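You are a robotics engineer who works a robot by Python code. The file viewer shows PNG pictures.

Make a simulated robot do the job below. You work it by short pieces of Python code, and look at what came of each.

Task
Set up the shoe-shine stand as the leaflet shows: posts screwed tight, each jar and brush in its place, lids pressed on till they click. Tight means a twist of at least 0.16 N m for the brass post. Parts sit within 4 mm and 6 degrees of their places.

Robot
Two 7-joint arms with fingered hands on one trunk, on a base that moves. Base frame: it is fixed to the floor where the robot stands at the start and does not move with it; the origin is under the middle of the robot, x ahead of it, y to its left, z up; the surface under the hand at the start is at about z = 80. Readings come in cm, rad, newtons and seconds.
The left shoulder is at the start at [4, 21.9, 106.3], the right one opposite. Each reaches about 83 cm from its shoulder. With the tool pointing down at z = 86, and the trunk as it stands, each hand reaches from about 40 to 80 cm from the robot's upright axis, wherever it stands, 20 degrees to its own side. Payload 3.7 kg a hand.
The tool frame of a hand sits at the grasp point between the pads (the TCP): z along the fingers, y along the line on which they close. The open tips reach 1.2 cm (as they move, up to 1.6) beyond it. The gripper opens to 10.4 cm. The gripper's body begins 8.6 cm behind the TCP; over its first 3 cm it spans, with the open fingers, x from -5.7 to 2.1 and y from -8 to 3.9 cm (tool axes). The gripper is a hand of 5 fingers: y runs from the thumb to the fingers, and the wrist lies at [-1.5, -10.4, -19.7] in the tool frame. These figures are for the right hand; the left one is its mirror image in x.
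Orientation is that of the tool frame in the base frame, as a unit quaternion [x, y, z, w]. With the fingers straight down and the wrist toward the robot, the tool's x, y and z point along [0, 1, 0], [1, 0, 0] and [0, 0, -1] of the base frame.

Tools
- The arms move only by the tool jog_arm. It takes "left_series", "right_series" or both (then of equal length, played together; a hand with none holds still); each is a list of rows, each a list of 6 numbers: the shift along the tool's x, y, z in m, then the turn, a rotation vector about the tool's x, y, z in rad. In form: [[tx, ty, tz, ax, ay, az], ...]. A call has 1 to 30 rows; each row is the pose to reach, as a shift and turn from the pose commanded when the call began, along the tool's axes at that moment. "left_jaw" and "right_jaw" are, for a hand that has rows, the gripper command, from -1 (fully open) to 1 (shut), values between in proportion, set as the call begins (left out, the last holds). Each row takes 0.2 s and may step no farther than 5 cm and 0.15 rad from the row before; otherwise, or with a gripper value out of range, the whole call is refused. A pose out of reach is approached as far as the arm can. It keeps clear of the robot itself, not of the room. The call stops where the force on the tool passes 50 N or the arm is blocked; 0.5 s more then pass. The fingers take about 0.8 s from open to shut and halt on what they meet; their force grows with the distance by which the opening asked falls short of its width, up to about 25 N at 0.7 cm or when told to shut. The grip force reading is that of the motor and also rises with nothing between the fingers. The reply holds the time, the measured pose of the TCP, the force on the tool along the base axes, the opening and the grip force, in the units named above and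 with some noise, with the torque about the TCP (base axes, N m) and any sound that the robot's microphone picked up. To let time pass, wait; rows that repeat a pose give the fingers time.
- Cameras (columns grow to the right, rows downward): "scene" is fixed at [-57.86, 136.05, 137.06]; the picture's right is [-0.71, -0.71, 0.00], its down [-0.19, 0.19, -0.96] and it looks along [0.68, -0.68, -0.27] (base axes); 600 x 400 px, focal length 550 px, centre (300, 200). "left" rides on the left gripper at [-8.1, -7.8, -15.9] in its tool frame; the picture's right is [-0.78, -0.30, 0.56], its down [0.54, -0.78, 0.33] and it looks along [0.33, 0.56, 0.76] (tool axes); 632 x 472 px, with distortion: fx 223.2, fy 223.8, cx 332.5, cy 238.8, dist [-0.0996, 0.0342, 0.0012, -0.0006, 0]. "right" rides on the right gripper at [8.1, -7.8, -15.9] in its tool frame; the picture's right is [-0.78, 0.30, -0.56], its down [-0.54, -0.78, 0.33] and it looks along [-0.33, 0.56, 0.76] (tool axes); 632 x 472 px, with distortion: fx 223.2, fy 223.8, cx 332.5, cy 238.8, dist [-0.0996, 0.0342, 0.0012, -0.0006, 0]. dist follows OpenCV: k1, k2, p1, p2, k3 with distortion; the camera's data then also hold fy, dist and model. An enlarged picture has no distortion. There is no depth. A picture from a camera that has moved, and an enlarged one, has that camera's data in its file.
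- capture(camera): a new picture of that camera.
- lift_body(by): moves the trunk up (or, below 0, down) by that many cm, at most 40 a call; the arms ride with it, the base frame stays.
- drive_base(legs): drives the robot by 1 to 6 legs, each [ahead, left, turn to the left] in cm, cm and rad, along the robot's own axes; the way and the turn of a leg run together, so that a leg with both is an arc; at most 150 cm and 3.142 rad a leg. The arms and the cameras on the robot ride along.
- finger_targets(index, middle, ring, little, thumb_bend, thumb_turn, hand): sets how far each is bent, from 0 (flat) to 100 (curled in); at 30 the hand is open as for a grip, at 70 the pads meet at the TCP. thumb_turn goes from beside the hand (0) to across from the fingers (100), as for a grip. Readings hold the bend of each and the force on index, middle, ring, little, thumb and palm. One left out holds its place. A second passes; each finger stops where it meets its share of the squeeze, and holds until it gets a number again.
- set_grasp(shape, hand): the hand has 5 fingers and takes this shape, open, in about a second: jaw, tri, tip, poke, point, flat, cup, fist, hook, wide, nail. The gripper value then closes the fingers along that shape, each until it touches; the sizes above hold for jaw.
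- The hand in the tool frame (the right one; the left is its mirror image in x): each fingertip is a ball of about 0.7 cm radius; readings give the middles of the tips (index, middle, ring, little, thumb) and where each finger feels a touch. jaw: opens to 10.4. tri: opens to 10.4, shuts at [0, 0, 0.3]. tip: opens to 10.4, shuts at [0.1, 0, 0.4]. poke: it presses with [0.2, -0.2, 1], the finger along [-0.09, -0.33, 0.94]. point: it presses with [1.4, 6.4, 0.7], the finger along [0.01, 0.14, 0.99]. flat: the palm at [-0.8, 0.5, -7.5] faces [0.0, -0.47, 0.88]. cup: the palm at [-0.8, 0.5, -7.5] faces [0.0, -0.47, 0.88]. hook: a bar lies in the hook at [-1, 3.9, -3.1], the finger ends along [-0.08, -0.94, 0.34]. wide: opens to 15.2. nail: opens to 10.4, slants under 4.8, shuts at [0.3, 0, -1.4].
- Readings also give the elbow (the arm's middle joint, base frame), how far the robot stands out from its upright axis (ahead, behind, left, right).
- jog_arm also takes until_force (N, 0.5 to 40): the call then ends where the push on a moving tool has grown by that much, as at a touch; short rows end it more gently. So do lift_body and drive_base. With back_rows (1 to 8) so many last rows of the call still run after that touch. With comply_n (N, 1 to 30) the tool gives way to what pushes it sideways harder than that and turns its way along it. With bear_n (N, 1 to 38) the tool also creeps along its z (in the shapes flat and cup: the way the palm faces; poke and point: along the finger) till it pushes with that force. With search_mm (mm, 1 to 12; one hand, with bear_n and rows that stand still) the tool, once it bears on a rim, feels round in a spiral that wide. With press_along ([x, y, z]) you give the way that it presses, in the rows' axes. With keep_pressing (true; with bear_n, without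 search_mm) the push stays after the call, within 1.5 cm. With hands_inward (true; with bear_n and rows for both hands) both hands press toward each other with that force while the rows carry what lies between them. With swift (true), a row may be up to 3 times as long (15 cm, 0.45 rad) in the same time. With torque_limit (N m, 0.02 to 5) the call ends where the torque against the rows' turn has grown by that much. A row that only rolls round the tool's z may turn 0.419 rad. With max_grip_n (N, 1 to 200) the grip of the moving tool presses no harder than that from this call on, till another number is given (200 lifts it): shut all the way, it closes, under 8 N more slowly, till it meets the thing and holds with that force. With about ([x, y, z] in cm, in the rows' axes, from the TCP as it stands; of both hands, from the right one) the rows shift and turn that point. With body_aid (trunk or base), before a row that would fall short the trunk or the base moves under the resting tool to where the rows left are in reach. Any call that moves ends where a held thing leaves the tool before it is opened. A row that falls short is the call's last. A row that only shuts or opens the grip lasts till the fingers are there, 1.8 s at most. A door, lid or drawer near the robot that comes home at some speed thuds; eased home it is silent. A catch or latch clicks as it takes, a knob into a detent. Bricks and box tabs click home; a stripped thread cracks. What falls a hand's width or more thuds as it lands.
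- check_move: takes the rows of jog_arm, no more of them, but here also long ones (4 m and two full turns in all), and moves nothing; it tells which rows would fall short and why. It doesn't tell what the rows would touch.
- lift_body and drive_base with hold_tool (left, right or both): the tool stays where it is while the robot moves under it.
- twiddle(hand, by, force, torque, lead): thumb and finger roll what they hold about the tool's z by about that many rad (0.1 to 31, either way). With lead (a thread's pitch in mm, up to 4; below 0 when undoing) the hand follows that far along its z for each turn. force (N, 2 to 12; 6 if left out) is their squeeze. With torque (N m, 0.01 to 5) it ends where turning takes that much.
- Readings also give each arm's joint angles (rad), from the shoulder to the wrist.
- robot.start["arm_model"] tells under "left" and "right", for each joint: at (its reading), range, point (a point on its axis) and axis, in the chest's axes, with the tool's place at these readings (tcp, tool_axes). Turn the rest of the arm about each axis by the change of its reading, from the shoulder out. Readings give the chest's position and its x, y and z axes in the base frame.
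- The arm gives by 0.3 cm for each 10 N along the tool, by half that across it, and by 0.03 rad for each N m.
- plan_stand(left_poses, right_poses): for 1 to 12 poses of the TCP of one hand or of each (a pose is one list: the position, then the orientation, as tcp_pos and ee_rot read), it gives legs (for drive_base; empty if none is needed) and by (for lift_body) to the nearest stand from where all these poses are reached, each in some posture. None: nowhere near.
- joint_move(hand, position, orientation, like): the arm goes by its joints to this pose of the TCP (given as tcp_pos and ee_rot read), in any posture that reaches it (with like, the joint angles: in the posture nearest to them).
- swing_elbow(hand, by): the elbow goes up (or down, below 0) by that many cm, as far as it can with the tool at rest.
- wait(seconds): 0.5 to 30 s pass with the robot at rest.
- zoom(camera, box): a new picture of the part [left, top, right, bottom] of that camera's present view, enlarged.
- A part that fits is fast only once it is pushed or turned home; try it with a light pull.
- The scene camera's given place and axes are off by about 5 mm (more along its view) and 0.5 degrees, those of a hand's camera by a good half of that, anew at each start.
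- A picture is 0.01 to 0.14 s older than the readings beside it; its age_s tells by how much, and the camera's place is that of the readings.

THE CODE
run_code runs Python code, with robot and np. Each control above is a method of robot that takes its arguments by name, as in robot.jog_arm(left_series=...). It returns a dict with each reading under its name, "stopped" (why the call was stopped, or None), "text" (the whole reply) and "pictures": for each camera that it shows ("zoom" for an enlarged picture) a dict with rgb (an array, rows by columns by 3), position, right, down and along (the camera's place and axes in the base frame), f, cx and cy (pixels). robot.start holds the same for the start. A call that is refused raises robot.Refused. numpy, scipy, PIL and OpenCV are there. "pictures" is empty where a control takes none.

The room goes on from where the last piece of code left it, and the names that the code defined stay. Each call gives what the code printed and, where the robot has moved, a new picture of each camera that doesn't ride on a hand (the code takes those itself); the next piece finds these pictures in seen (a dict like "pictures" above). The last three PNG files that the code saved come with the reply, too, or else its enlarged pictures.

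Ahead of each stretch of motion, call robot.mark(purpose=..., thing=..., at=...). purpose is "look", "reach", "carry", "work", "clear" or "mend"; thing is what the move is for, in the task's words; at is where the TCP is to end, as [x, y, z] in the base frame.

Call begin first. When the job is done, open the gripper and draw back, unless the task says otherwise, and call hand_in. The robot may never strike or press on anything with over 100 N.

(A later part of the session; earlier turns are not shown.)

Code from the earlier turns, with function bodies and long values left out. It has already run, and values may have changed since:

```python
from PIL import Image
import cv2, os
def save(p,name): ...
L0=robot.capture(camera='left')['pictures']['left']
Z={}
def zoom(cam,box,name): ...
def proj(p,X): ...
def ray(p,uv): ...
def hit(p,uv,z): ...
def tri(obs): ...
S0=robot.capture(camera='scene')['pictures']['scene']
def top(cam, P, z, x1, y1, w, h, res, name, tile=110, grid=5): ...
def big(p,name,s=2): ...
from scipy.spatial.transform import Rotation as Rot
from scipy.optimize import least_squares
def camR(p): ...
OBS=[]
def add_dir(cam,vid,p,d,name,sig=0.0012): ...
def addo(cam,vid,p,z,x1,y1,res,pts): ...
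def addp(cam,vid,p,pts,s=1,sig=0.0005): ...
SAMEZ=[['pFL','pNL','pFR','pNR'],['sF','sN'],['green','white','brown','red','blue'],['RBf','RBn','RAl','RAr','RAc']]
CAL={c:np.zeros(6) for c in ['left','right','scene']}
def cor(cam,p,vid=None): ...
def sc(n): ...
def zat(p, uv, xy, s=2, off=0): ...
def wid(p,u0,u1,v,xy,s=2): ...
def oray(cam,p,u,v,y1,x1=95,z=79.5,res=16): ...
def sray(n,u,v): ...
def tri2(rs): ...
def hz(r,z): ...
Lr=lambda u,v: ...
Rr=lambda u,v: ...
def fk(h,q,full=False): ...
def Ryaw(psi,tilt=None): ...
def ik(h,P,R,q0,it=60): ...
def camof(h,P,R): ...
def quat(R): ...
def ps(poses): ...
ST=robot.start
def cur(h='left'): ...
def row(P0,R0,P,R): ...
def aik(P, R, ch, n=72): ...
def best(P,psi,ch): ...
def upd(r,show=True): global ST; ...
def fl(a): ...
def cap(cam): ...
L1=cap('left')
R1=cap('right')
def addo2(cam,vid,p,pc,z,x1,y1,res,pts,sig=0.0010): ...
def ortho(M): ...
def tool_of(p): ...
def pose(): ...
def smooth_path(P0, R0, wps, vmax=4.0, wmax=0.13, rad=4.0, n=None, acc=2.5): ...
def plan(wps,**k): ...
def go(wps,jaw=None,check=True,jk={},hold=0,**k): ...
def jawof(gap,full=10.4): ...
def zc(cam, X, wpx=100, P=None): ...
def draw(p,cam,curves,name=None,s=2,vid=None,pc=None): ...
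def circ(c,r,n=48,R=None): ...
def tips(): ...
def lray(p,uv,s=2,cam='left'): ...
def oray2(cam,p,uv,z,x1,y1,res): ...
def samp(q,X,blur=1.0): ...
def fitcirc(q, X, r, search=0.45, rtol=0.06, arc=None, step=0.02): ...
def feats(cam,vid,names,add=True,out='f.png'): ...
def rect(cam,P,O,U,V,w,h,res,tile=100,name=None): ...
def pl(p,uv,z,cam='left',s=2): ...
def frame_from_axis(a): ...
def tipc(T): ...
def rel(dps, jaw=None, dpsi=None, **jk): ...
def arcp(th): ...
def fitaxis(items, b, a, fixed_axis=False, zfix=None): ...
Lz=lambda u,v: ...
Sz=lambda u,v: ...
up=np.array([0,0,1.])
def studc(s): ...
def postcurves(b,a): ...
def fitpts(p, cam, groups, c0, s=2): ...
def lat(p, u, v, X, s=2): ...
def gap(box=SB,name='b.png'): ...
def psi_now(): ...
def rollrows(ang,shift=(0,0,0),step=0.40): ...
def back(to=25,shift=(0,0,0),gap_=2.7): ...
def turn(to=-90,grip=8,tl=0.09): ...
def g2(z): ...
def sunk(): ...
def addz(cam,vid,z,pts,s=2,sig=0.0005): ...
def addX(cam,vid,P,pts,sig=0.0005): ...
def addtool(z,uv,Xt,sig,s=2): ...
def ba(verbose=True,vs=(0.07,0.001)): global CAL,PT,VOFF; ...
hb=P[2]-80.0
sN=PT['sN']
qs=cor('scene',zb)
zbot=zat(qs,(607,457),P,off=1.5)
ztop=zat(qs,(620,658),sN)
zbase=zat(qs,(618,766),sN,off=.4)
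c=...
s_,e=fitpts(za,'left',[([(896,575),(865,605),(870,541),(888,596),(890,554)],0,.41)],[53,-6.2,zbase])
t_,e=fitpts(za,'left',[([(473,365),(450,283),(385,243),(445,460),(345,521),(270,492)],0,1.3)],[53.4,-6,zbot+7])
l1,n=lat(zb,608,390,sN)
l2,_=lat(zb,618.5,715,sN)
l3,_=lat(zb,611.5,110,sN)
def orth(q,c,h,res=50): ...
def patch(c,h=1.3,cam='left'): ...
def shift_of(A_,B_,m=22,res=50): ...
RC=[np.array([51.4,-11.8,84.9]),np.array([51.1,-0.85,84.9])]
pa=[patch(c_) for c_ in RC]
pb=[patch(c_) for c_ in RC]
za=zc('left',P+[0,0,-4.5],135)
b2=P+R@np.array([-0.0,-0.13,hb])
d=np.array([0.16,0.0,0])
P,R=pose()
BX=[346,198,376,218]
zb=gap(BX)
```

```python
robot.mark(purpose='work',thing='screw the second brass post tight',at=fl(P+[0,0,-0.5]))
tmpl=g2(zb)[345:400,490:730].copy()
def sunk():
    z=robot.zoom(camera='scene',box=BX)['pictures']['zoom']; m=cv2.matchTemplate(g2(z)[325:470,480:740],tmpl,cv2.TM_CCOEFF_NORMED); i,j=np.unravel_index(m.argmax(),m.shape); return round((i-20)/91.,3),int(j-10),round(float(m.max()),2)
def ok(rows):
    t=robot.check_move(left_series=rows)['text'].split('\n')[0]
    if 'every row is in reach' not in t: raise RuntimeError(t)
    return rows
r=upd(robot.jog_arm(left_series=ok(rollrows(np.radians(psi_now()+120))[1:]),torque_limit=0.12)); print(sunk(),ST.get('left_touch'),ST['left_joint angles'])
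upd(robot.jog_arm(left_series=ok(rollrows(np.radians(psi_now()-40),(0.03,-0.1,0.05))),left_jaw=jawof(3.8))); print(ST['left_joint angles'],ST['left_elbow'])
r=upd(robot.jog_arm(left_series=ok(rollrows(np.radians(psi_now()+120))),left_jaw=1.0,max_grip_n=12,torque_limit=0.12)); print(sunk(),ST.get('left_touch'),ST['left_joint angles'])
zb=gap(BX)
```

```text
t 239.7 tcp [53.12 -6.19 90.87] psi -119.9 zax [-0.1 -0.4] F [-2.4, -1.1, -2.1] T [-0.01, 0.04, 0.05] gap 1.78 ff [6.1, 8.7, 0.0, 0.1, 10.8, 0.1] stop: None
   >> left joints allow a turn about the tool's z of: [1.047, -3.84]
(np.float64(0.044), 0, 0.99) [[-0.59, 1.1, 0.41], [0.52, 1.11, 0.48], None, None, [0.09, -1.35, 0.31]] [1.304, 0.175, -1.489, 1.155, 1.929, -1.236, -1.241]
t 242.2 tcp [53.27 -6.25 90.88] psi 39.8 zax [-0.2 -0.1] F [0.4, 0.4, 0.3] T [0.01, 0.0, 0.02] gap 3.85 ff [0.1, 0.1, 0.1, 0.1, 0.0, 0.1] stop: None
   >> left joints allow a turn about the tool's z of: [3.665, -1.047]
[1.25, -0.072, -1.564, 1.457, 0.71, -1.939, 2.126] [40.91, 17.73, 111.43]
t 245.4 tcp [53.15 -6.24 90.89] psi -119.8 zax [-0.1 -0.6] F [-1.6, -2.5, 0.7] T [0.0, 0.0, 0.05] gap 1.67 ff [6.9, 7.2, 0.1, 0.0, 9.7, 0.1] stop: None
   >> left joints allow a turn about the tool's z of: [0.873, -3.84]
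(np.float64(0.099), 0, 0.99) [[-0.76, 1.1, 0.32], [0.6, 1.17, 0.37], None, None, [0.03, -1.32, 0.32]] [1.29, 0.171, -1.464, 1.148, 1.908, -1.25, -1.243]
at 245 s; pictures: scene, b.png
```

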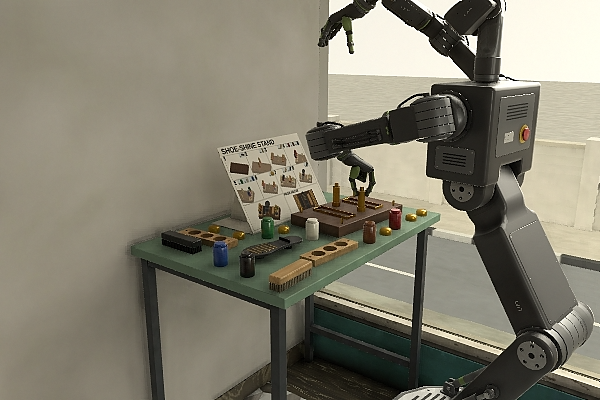

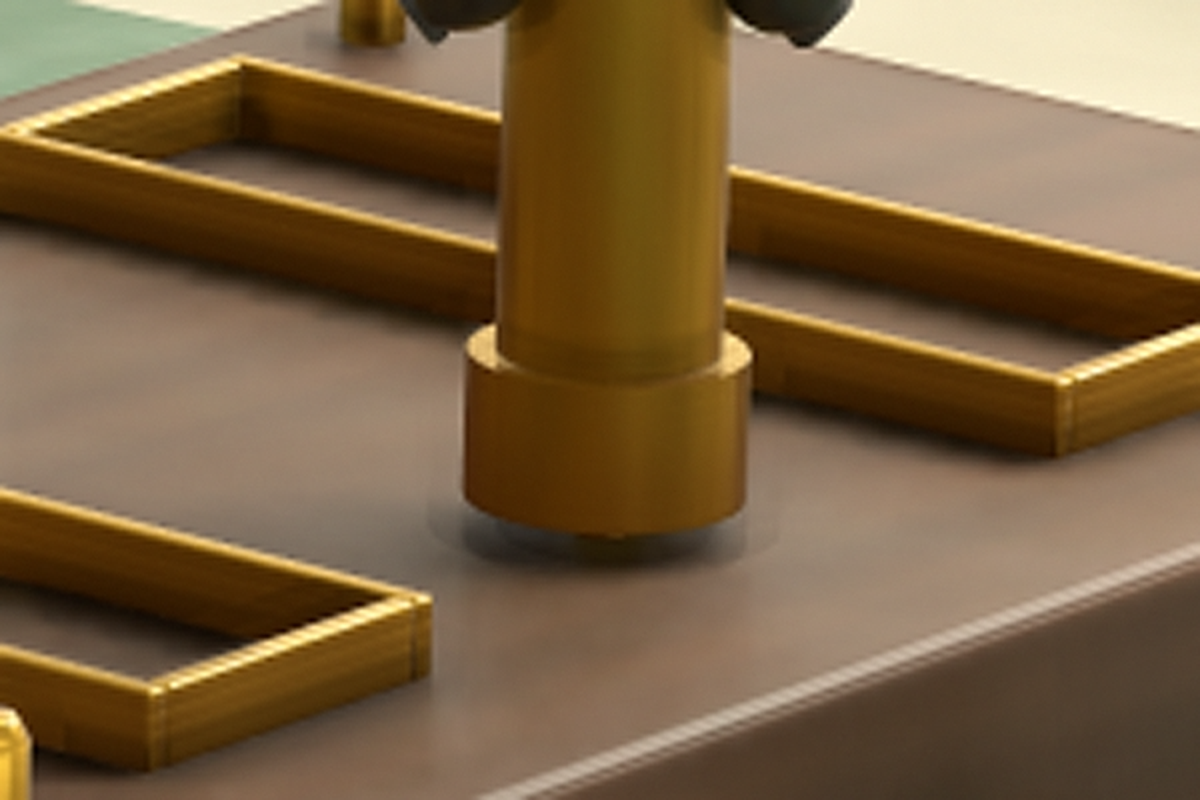

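```python
for i in range(7):
    upd(robot.jog_arm(left_series=ok(rollrows(np.radians(psi_now()-35),(-0.04 if i==0 else 0,-0.04 if i==0 else 0,0.06))),left_jaw=jawof(3.8)),False)
    r=upd(robot.jog_arm(left_series=ok(rollrows(np.radians(psi_now()+128))),left_jaw=1.0,max_grip_n=12,torque_limit=0.11)); s=sunk(); print(s)
    if r['stopped'] or s[0]>0.42: break
zb=gap(BX)
```

```text
t 251.8 tcp [53.15 -6.24 90.82] psi -128.3 zax [-0.1 -0.7] F [-1.8, -3.8, 0.4] T [0.02, -0.01, 0.0] gap 1.63 ff [7.1, 6.9, 0.0, 0.0, 9.6, 0.0] stop: None
   >> left joints allow a turn about the tool's z of: [0.873, -4.014]
(np.float64(0.165), 0, 0.99)
t 259.3 tcp [53.08 -6.32 90.6 ] psi -127.8 zax [-0.3 -0.5] F [-1.6, -4.0, -2.4] T [-0.01, 0.0, 0.03] gap 1.93 ff [6.9, 7.4, 0.0, 0.0, 7.9, 0.0] stop: None
   >> left joints allow a turn about the tool's z of: [0.873, -4.014]
(np.float64(0.209), -1, 0.99)
t 267.2 tcp [53.25 -6.39 90.54] psi -128.3 zax [ 0.1 -0.7] F [-2.6, -3.7, -0.7] T [-0.08, 0.03, 0.05] gap 1.78 ff [7.0, 7.9, 0.0, 0.1, 8.8, 0.1] stop: None
   >> left joints allow a turn about the tool's z of: [0.873, -4.014]
(np.float64(0.264), -1, 0.99)
t 274.1 tcp [53.24 -6.11 90.44] psi -128.4 zax [ 0.2 -0.5] F [0.2, -4.8, -0.1] T [-0.01, -0.02, 0.03] gap 1.86 ff [6.3, 8.0, 0.1, 0.1, 8.5, 0.1] stop: None
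   >> left joints allow a turn about the tool's z of: [0.873, -4.014]
(np.float64(0.319), -1, 0.99)
t 281.6 tcp [53.13 -6.31 90.6 ] psi -127.8 zax [-0.1 -0.4] F [-3.0, -3.1, 0.3] T [-0.03, 0.02, -0.01] gap 1.59 ff [7.6, 8.6, 0.1, 0.0, 9.4, 0.1] stop: None
   >> left joints allow a turn about the tool's z of: [0.873, -4.014]
(np.float64(0.374), -1, 0.99)
t 288.6 tcp [53.12 -6.22 90.45] psi -128.4 zax [-0.1 -0.6] F [-0.1, -4.4, 0.7] T [-0.01, -0.07, 0.02] gap 1.7 ff [5.1, 6.9, 0.0, 0.1, 7.4, 0.0] stop: None
   >> left joints allow a turn about the tool's z of: [0.873, -4.014]
(np.float64(0.429), -1, 0.99)
at 289 s; pictures: scene, b.png
```

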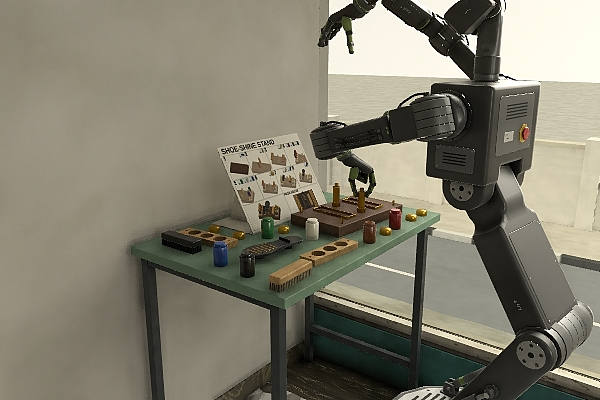

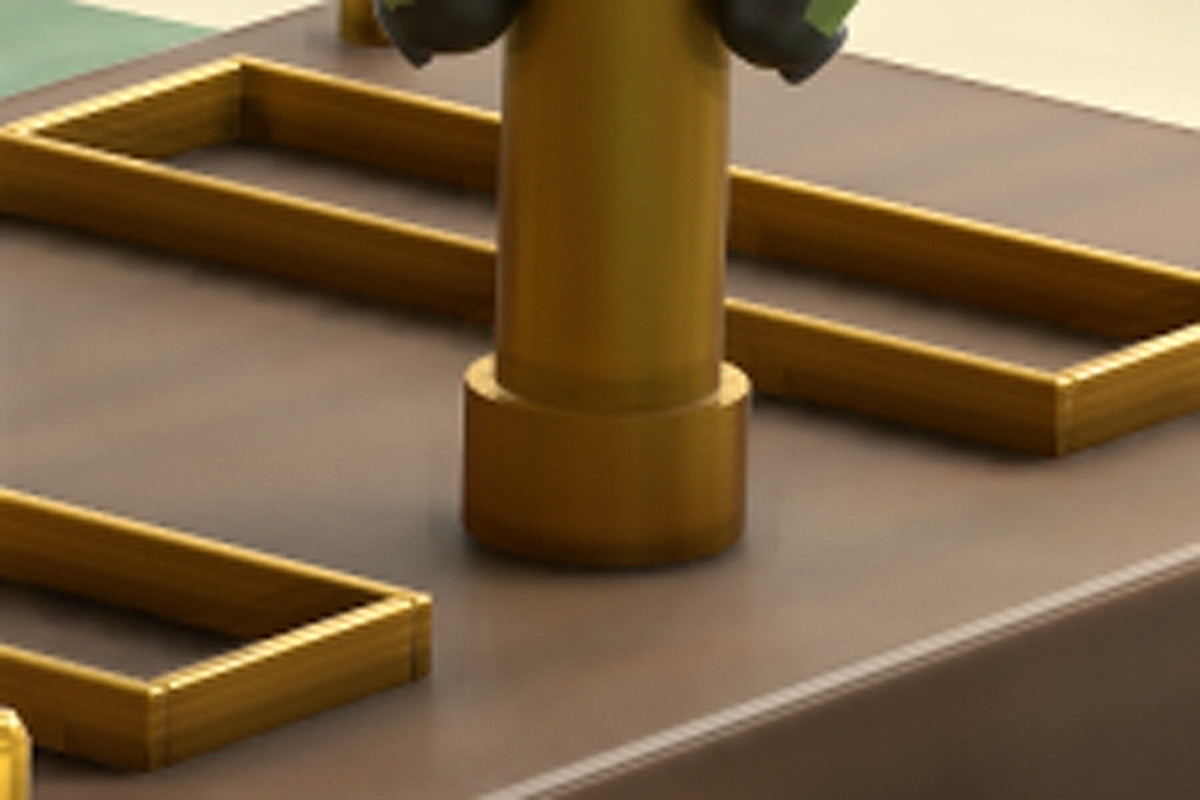

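```python
upd(robot.jog_arm(left_series=ok(rollrows(np.radians(psi_now()-35),(0.02,0.07,0.05))),left_jaw=jawof(3.8)),False)
r=upd(robot.jog_arm(left_series=ok(rollrows(np.radians(psi_now()+128),step=0.17)),left_jaw=1.0,max_grip_n=200,torque_limit=0.12)); print(sunk())
```

```text
t 297.0 tcp [53.16 -6.36 90.32] psi -128.2 zax [ 0.1 -0.4] F [-1.8, -4.7, -0.7] T [-0.05, 0.07, 0.01] gap 1.39 ff [15.2, 14.4, 0.0, 0.0, 21.4, 0.1] stop: None
   >> left joints allow a turn about the tool's z of: [0.698, -4.014]
(np.float64(0.484), -2, 0.99)
at 297 s; pictures: scene, 561_zoom.png
```

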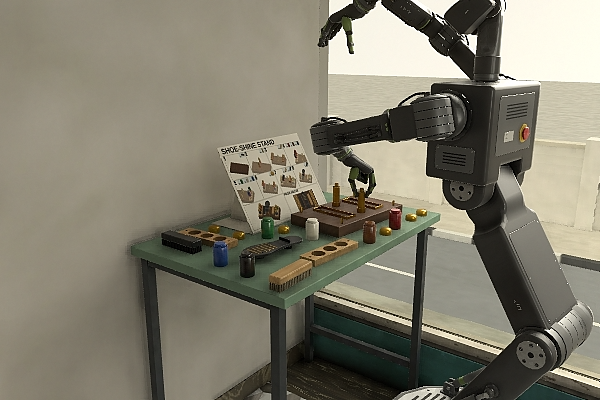

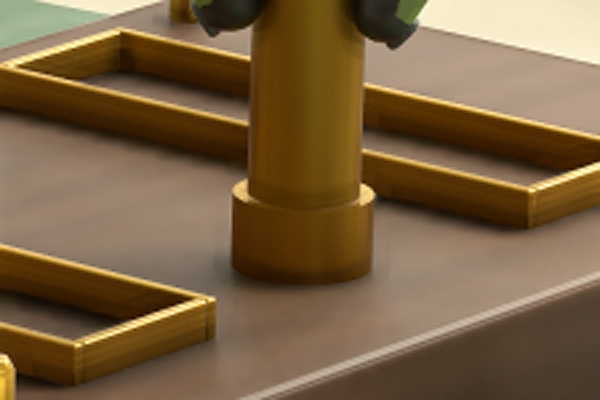

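```python
upd(robot.jog_arm(left_series=ok(rollrows(np.radians(psi_now()-10),(0.0,0.05,0.02))),left_jaw=jawof(3.8)),False)
r=upd(robot.jog_arm(left_series=[[0]*6]+[[0,0,0,0,0,0.07*i] for i in range(1,30)],left_jaw=1.0,max_grip_n=200,torque_limit=0.21)); print(sunk())
```

```text
t 304.3 tcp [53.22 -6.08 90.32] psi -25.6 zax [ 0.4 -0.2] F [-0.1, 0.3, -0.2] T [0.07, -0.12, 0.2] gap 1.63 ff [12.5, 19.8, 0.0, 0.1, 22.6, 0.0] stop: stopped in row 11 (left hand): the torque grew by the amount asked; the commanded pose is now the measured one
   >> left joints allow a turn about the tool's z of: [2.618, -2.269] | stopped in row 11 (left hand): the torque grew by the amount asked; the commanded pose is now the measured one
(np.float64(0.495), -2, 0.99)
at 304 s; pictures: scene, 566_zoom.png
```

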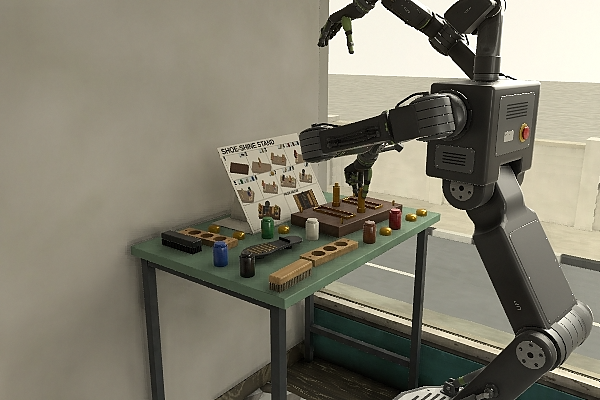

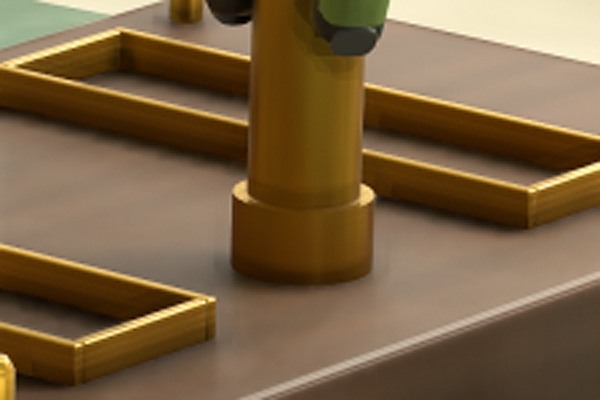

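```python
upd(robot.jog_arm(left_series=[[0,0,0,0,0,0.03*i] for i in range(1,5)],torque_limit=0.06)); print(ST.get('left_touch'),ST['left_grip_force'])
print(PT['RAl'],PT['RAr'],PT['pFL'],PT['pNL'])
```

```text
t 305.4 tcp [53.24 -6.05 90.32] psi -28.2 zax [0.2 0.1] F [1.1, 0.5, -0.2] T [0.05, -0.12, 0.24] gap 1.53 ff [13.0, 20.8, 0.0, 0.0, 22.2, 0.0] stop: stopped in row 3 (left hand): the torque grew by the amount asked; the commanded pose is now the measured one
   >> left joints allow a turn about the tool's z of: [2.443, -2.269] | stopped in row 3 (left hand): the torque grew by the amount asked; the commanded pose is now the measured one
[[-0.72, 1.25, 0.43], [0.46, 0.99, 0.81], None, None, [-0.08, -1.28, 0.22]] 25.0
[40.06 32.49 82.02] [40.99 14.93 82.02] [66.97  8.55 85.9 ] [49.39  8.08 85.9 ]
at 305 s; pictures: scene
```

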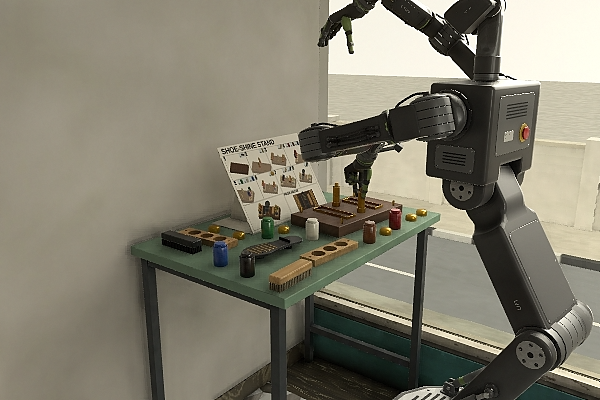

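```python
P,R=pose()
robot.mark(purpose='reach',thing='first jar rack',at=[40.53,23.71,81.8])
rows,path=plan([([P[0],P[1],96],-26,2.5),([49,12,94],-10,6),([41.5,22.5,87],2,3),([40.53,23.71,84.8],3)],vmax=3.8,acc=3)
upd(robot.jog_arm(left_series=ok([[0]*6]+rows),left_jaw=jawof(7.6)))
print(ST['left_joint angles'],ST['left_elbow'],ST['left_fingertips'])
P,R=pose();print(P)
feats('left','L9',['RAr'],out='f.png'); save(cap('left'),'a.png')
im=top('left',cap('left'),82.0,47,37,27,14,50,'b.png',tile=150,grid=1)
```

```text
t 310.4 tcp [40.7  23.74 84.71] psi 2.3 zax [-0.2 -0.2] F [0.7, 0.2, -0.5] T [-0.02, 0.01, -0.01] gap 7.66 ff [0.1, 0.1, 0.0, 0.1, 0.1, 0.0] stop: None
   >> left joints allow a turn about the tool's z of: [0.873, -1.396]
[0.983, 1.218, -1.724, 2.405, 0.211, -1.203, 1.578] [21.59, 51.12, 114.11] [[-0.94, 4.52, 0.42], [0.89, 4.45, 0.43], [2.54, -0.7, -5.63], [3.61, -0.86, -6.22], [-0.09, -4.61, 0.25]]
[40.63 23.74 84.7 ]
RAr [40.84 14.84 82.02] [-0.15 -0.09  0.  ] r 0.44 sc 8.9
at 310 s; pictures: scene, f.png, a.png, b.png
```

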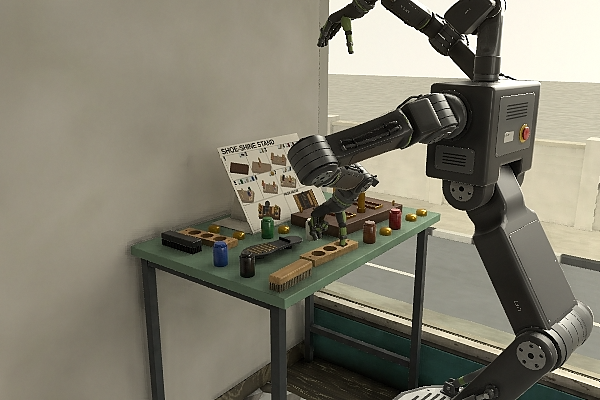

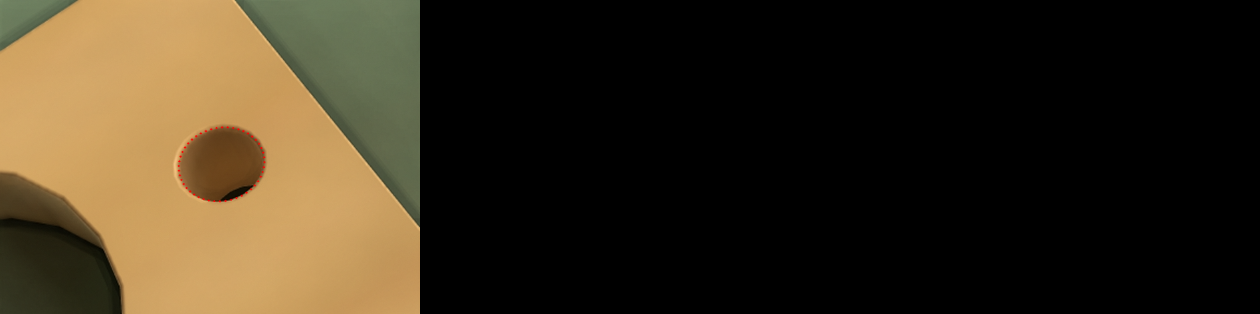

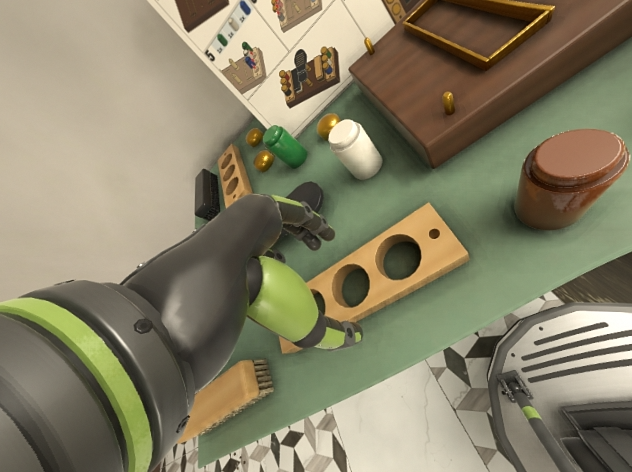

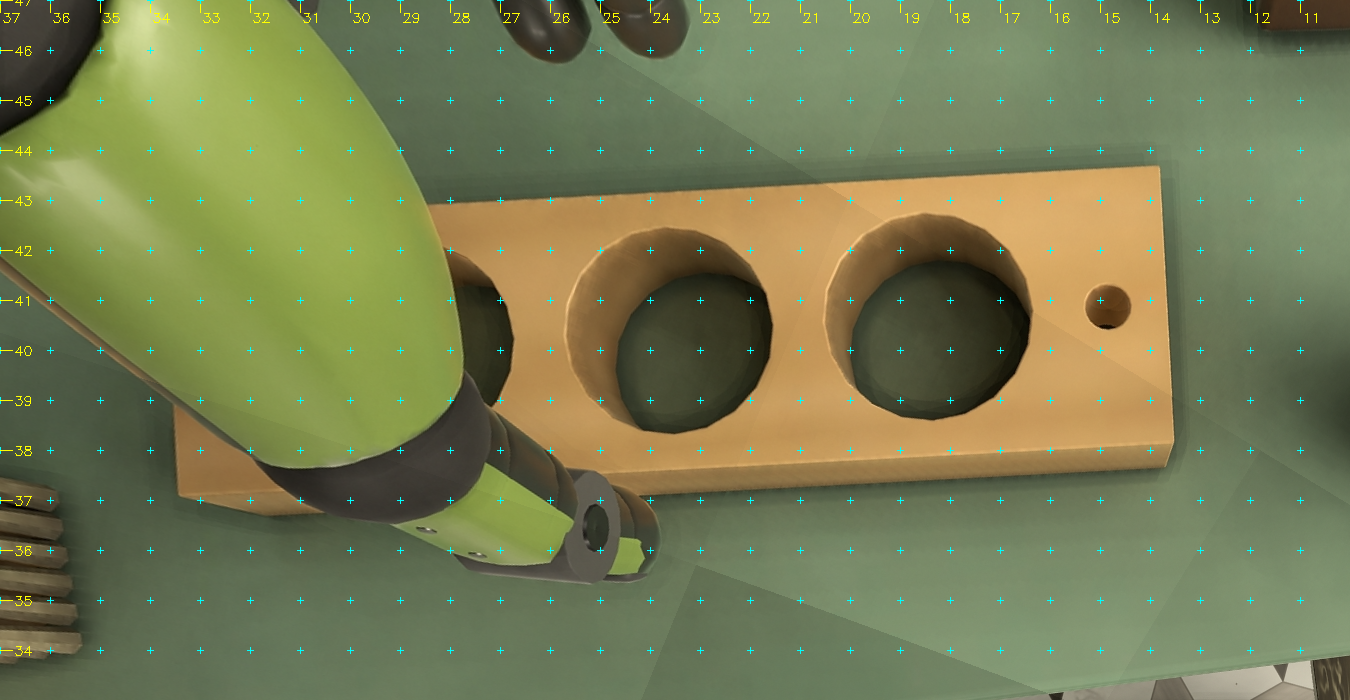

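```python
d=np.array([-0.22,-0.1,0])
rel([d*.7+[0,0,-.5],d+[0,0,-1.5],d+[0,0,-2.4],d+[0,0,-2.9]],dpsi=[0.4,0.7,0.7,0.7],jaw=jawof(7.0))
upd(robot.jog_arm(left_series=[[0]*6]*2,left_jaw=1.0,max_grip_n=15)); print(ST.get('left_touch'),ST['left_grip_force'])
P,R=pose();print(P)
addo('left','L0',L0,79.5,95,72,16,dict(fL_FL=(1128,393),fL_NR=(1219,662),fL_NL=(1134,663),fL_FR=(1213,391)))
addo('right','R0',R0_ if 'R0_' in globals() else robot.start and Rpic0,79.5,95,62,16,{}) if False else None
```

```text
t 311.5 tcp [40.77 23.53 81.83] psi 3.2 zax [-0.4 -0.3] F [-0.9, 0.0, 0.0] T [0.04, 0.0, -0.02] gap 7.05 ff [0.0, 0.1, 0.1, 0.0, 0.0, 0.1] stop: None
   >> left joints allow a turn about the tool's z of: [0.873, -1.571]
t 313.0 tcp [40.75 23.54 81.84] psi 3.2 zax [-0.4 -0.3] F [0.0, -0.1, 0.0] T [0.02, 0.0, 0.0] gap 5.01 ff [6.7, 7.2, 0.0, 0.0, 13.8, 0.0] stop: None
   >> left joints allow a turn about the tool's z of: [0.873, -1.571]
[[-0.91, 2.69, 0.32], [0.95, 2.81, 0.5], None, None, [-0.07, -2.94, 0.29]] 15.5
[40.7  23.62 81.94]
at 313 s; pictures: scene
```

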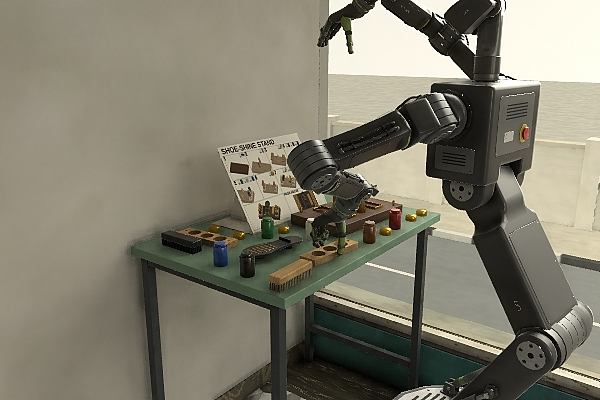

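```python
o=[o for o in OBS if o[1]=='R0'][0]; Rp0=dict(position=o[2],right=o[3][:,0],down=o[3][:,1],along=o[3][:,2])
addo('right','R0',Rp0,79.5,95,62,16,dict(fL_FL=(921,433),fL_NR=(1011,699),fL_NL=(927,700),fR_NR=(1291,693),fR_NL=(1207,694)))
addp('scene','S',Z['sc'],dict(fL_FL=(336,279),fL_NR=(849,347),fL_NL=(746,382),fR_NR=(1176,237),fR_NL=(1083,267)),2)
addo('left','L1',L1,84,90,60,18,dict(fL_FL=(1013,423),fL_FR=(1099,421),fL_NL=(1018,696),fL_NR=(1105,695),fR_FL=(1301,416),fR_FR=(1386,414)))
addo('right','R1',R1,84,90,60,18,dict(fL_FL=(1006,427),fL_FR=(1091,425),fL_NL=(1012,696),fL_NR=(1097,695),fR_FL=(1290,421),fR_FR=(1374,419),fR_NL=(1295,691),fR_NR=(1380,689)))
SAMEZ[-1]=['fL_FL','fL_FR','fL_NL','fL_NR','fR_FL','fR_FR','fR_NL','fR_NR']; ba(False); print(CAL)
def lay(x):
    cx,cy,th,a,b,c,d1,d2,s=x; Rz=np.array([[np.cos(th),-np.sin(th)],[np.sin(th),np.cos(th)]])
    L=dict(pFL=(a,b),pNL=(-a,b),pFR=(a,-b),pNR=(-a,-b),sF=(s,0),sN=(-s,0),fL_FL=(c,d2),fL_FR=(c,d1),fL_NL=(-c,d2),fL_NR=(-c,d1),fR_FL=(c,-d1),fR_FR=(c,-d2),fR_NL=(-c,-d1),fR_NR=(-c,-d2))
    return {k:Rz@np.array(v)+[cx,cy] for k,v in L.items()}
o=least_squares(lambda x:np.concatenate([v-PT[k][:2] for k,v in lay(x).items()]),[58.5,-6,.03,8.8,14.4,7.4,5.4,10,5.5]); LAY=o.x; print(LAY,np.degrees(LAY[2]),o.fun.reshape(-1,2).T,PT['fL_FL'],PT['pFL'],PT['RAr'])
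def holes(P,R,zt,ks=(-8.8,-5.2,0),search=0.4):
    out={}; Pc=cap('left')
    for k in ks:
        X=P+R@np.array([k,-0.1,0]); X[2]=zt; r=0.45 if abs(k)>8 else 2.08
        uv=proj(cor('left',Pc),circ(X,r+0.8)); z=zc('left',X,max(np.ptp(uv[:,0]),np.ptp(uv[:,1])*1.34,50)*1.1,Pc); c,rr,s=fitcirc(cor('left',z),X,r,search=search,rtol=0.04); out[k]=c; print(k,c,'tool',R.T@(c-P),'r %.2f sc %.1f'%(rr,s))
    return out
H0=holes(P,R,82.0)
```

```text
{'left': array([ 0.28,  0.15,  0.15, -0.  ,  0.  ,  0.  ]), 'right': array([ 0.14, -0.05, -0.34, -0.  , -0.  , -0.  ]), 'scene': array([ 0.43,  0.07,  0.29,  0.01,  0.01, -0.  ])}
[58.53 -6.09  0.03  8.79 14.4   7.43  5.49 10.11  5.5 ] 1.4342963016926296 [[-0.03 -0.02  0.01  0.    0.03  0.03  0.01  0.02 -0.02  0.02 -0.   -0.02 -0.01  0.01]
 [-0.01  0.03 -0.    0.03 -0.06 -0.02 -0.03  0.04 -0.02  0.03  0.1  -0.07 -0.03  0.02]] [65.7   4.23 84.89] [66.99  8.53 85.84] [40.98 14.9  81.95]
-8.8 [41.04 14.92 82.  ] tool [-8.7  -0.13 -0.04] r 0.45 sc 8.1
-5.2 [40.83 18.53 82.  ] tool [-5.09 -0.14 -0.05] r 2.07 sc 5.2
0 [40.53 23.73 82.  ] tool [ 0.12 -0.16 -0.06] r 2.06 sc 4.9
at 313 s; pictures: 594_zoom.png, 595_zoom.png, 596_zoom.png
```

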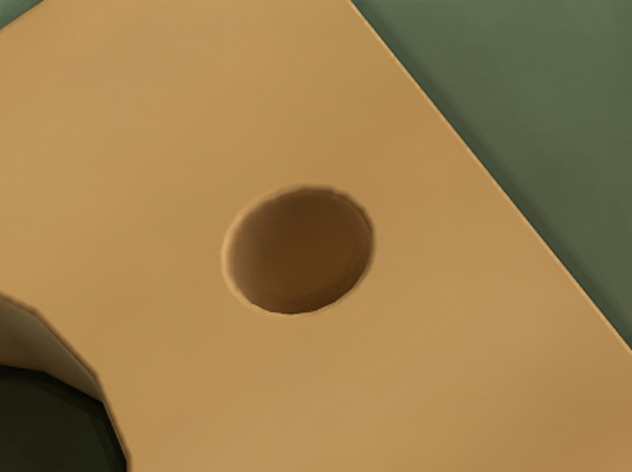

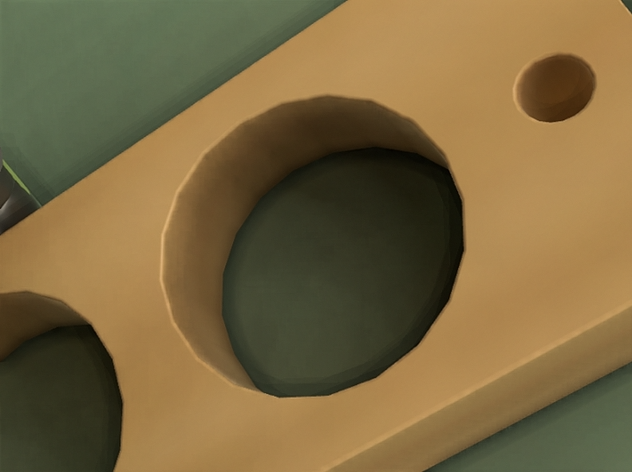

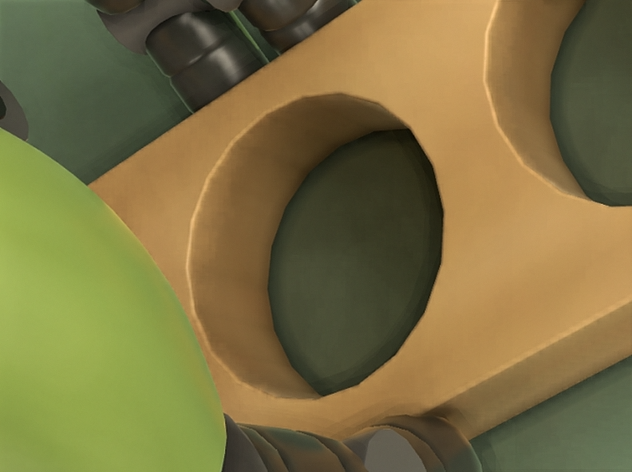

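```python
def Rz(deg): return Rot.from_euler('z',deg,degrees=True).as_matrix()
def basept(u,v,z): th=LAY[2]; return np.array([LAY[0]+u*np.cos(th)-v*np.sin(th),LAY[1]+u*np.sin(th)+v*np.cos(th),z])
BY=np.degrees(LAY[2])
ct=R.T@(H0[0]-P); dv=H0[0]-H0[-8.8]; D=BY-np.degrees(np.arctan2(dv[1],dv[0])); Rt=Rz(D)@R; Pt=basept(0,14.4,89.0)-Rt@ct; print(D,Pt)
robot.mark(purpose='carry',thing='first jar rack onto the left pins',at=fl(Pt-[0,0,3]))
go([(P+[0.2,0,3],R,1.5),([44.5,22,90.8],Rz(-14)@R,4),([55,12,91],Rz(-76)@R,4),(Pt,Rt)],vmax=3.5,wmax=0.135,hold=1,acc=2.5)
P,R=pose();print(P,ST.get('left_touch'))
H1=holes(P,R,(P+R@ct)[2])
save(cap('left'),'a.png')
def rackc(c,yaw):
    Rm=Rz(yaw); out=[(circ(c+Rm@[k,0,0],0.45,16),(255,0,0)) for k in (-8.8,8.8)]
    for z in (0,-2): out.append((np.array([c+Rm@[a,b,z] for a in (-10,10) for b in (-2.75,2.75)]),(255,0,0)))
    return out
dv=H1[0]-H1[-8.8]; zb=zc('scene',basept(0,14.4,86.5),75)
draw(zb,'scene',rackc(H1[0],np.degrees(np.arctan2(dv[1],dv[0])))+[(circ(basept(k,14.4,85.84),0.25,10),(0,255,0)) for k in (-8.8,8.8)],'b.png')
im=top('left',cap('left'),84.89,70,16,26,26,40,'c.png',tile=150,grid=1)
```

```text
-91.88256234035526 [58.06  8.14 88.94]
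t 317.0 tcp [57.95  8.28 88.86] psi -88.5 zax [-0.2  0.2] F [0.5, 0.7, -0.5] T [0.03, 0.0, -0.05] gap 4.9 ff [7.0, 7.6, 0.1, 0.0, 14.5, 0.0] stop: None
   >> left joints allow a turn about the tool's z of: [1.92, -0.524]
[58.05  8.26 88.8 ] [[-0.89, 2.76, 0.38], [0.9, 2.6, 0.39], None, None, [0.02, -2.96, 0.34]]
-8.8 [49.38  8.19 88.87] tool [-8.68 -0.17 -0.06] r 0.45 sc 10.0
-5.2 [52.96  8.29 88.87] tool [-5.09 -0.17 -0.06] r 2.07 sc 5.9
0 [58.17  8.44 88.87] tool [ 0.12 -0.17 -0.06] r 2.07 sc 4.7
at 317 s; pictures: scene, a.png, b.png, c.png
```

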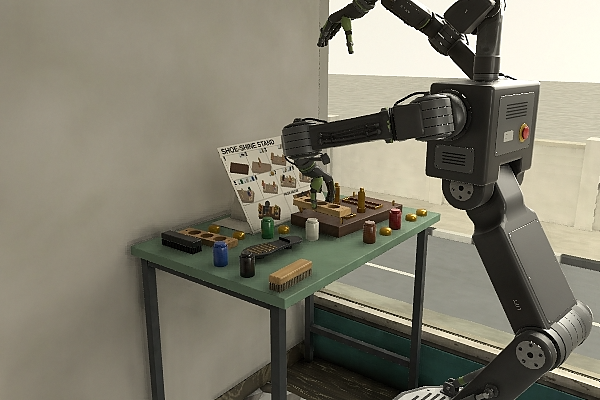

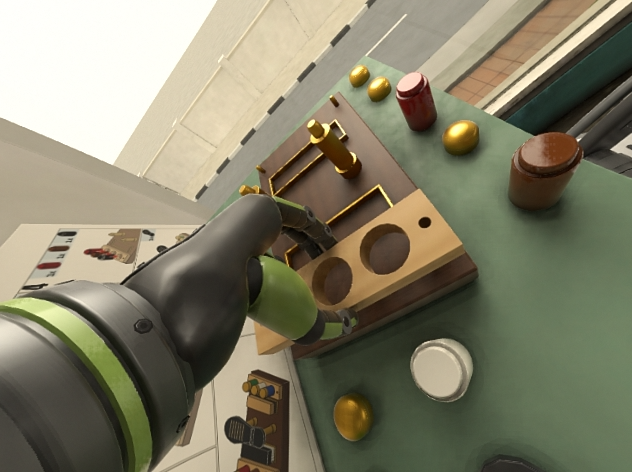

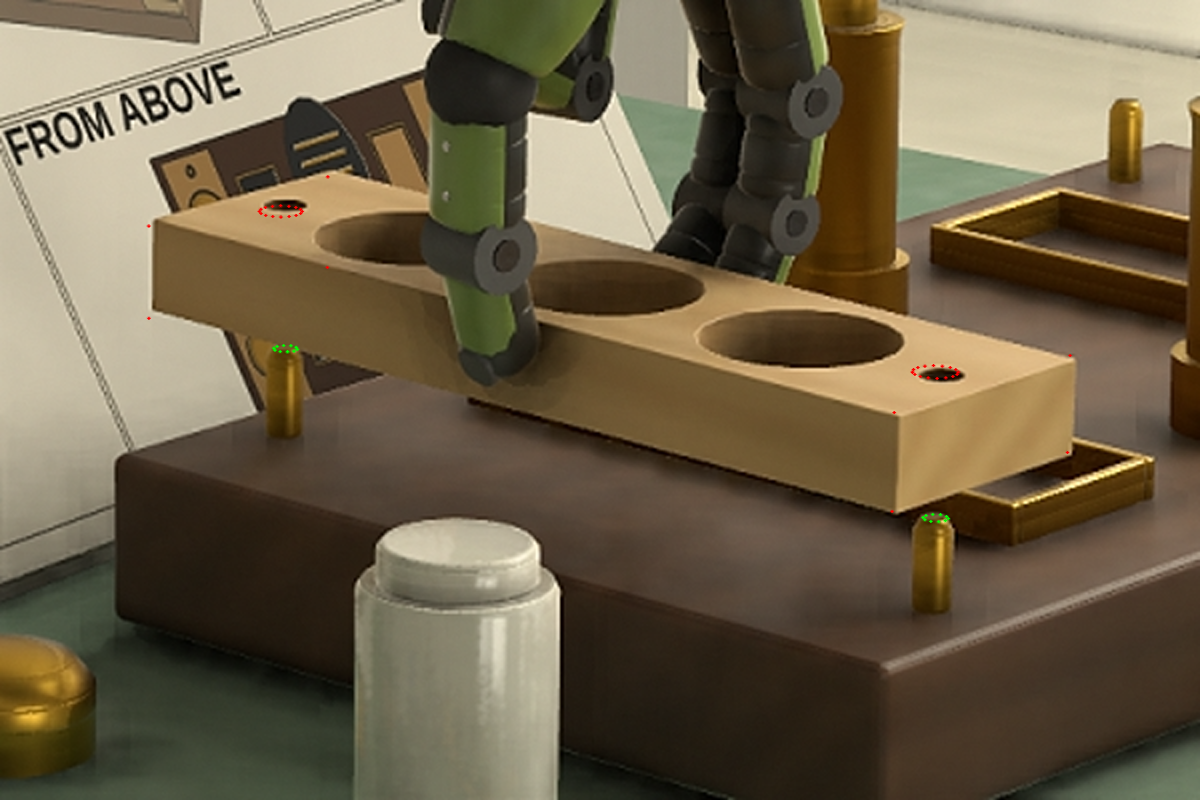

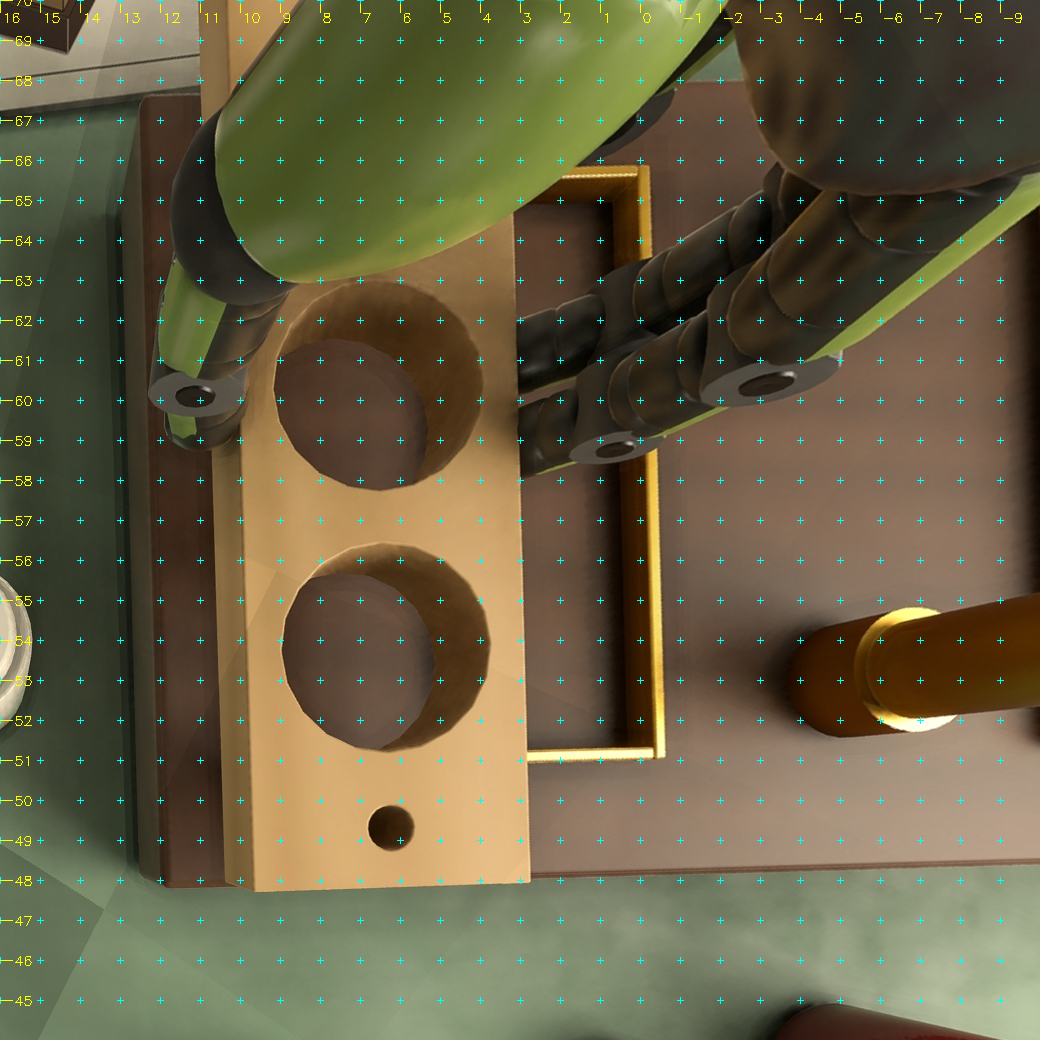

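```python
d=np.array([0.04,0.03,0])
rel([d+[0,0,-z] for z in (0.3,0.7,0.95,1.15,1.35,1.6,1.9,2.2,2.5,2.7,2.85,3.0,3.15)],until_force=5)
P,R=pose();print(P,(P+R@ct),ST.get('left_touch'))
zb=zc('scene',basept(0,14.4,85.5),75); big(zb,'b.png')
```

```text
t 319.4 tcp [58.03  8.25 86.85] psi -88.5 zax [-0.1  0.2] F [-0.7, 0.0, 1.0] T [-0.01, -0.06, -0.01] gap 4.9 ff [6.8, 8.3, 0.0, 0.0, 15.1, 0.1] stop: stopped in row 9 (left hand): the force on the tool changed by as much as was asked; the commanded pose now lies on the row's line, as far along as the tool got
   >> left joints allow a turn about the tool's z of: [1.396, -0.524] | stopped in row 9 (left hand): the force on the tool changed by as much as was asked; the commanded pose now lies on the row's line, as far along as the tool got
[58.07  8.24 87.11] [58.18  8.4  87.17] [[-0.88, 2.63, 0.36], [0.86, 2.57, 0.29], None, None, [0.05, -2.98, 0.27]]
at 319 s; pictures: scene, b.png
```

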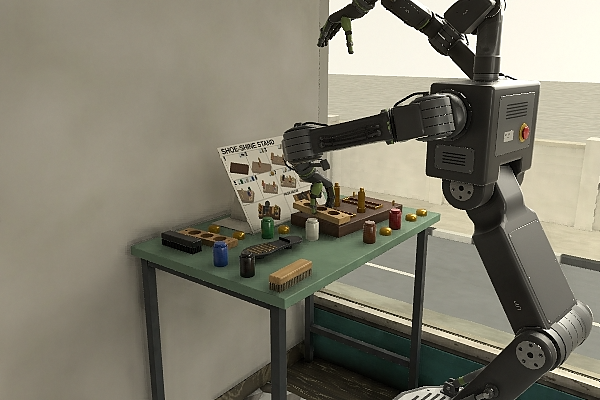

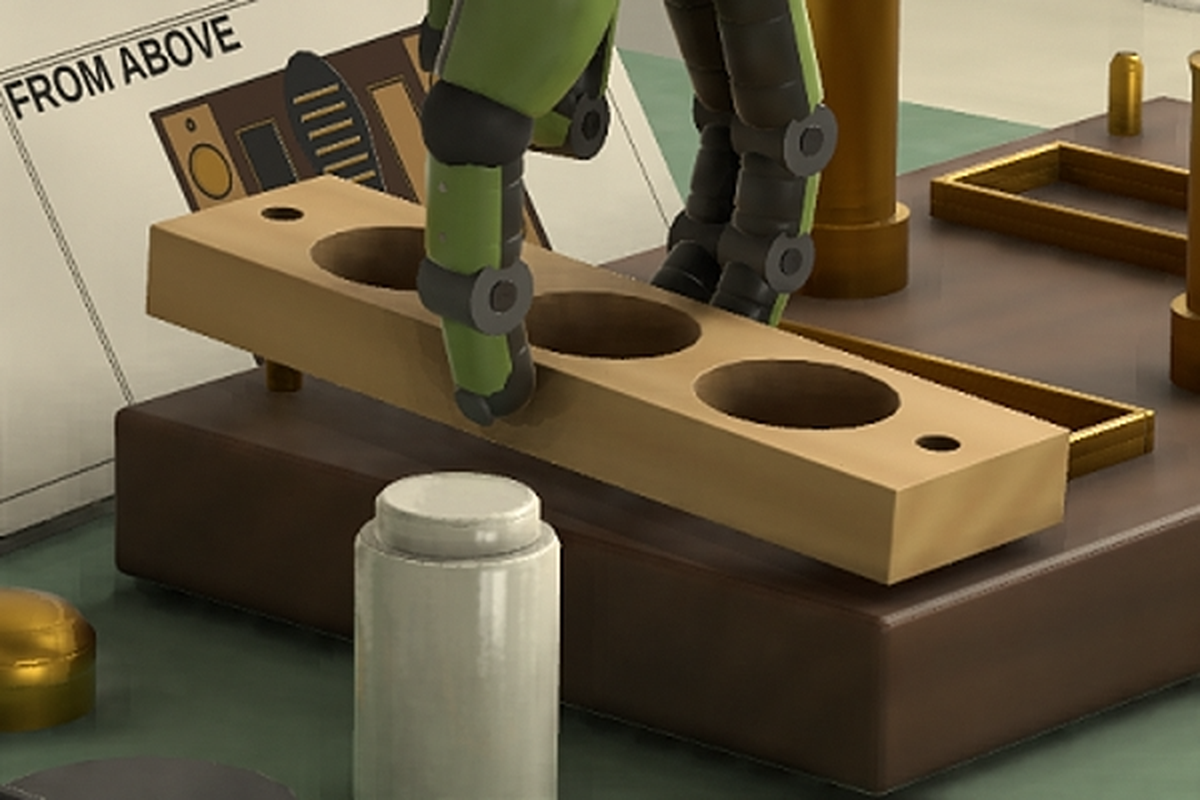

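```python
zs_=zb
za=zc('left',basept(-4,14.4,86.5),190); big(za,'a.png')
zf=zc('left',basept(8,17,86.5),105); big(zf,'b.png')
zr=zc('right',basept(4,12,86.5),105); big(zr,'c.png')
```

```text
at 319 s; pictures: a.png, b.png, c.png
```

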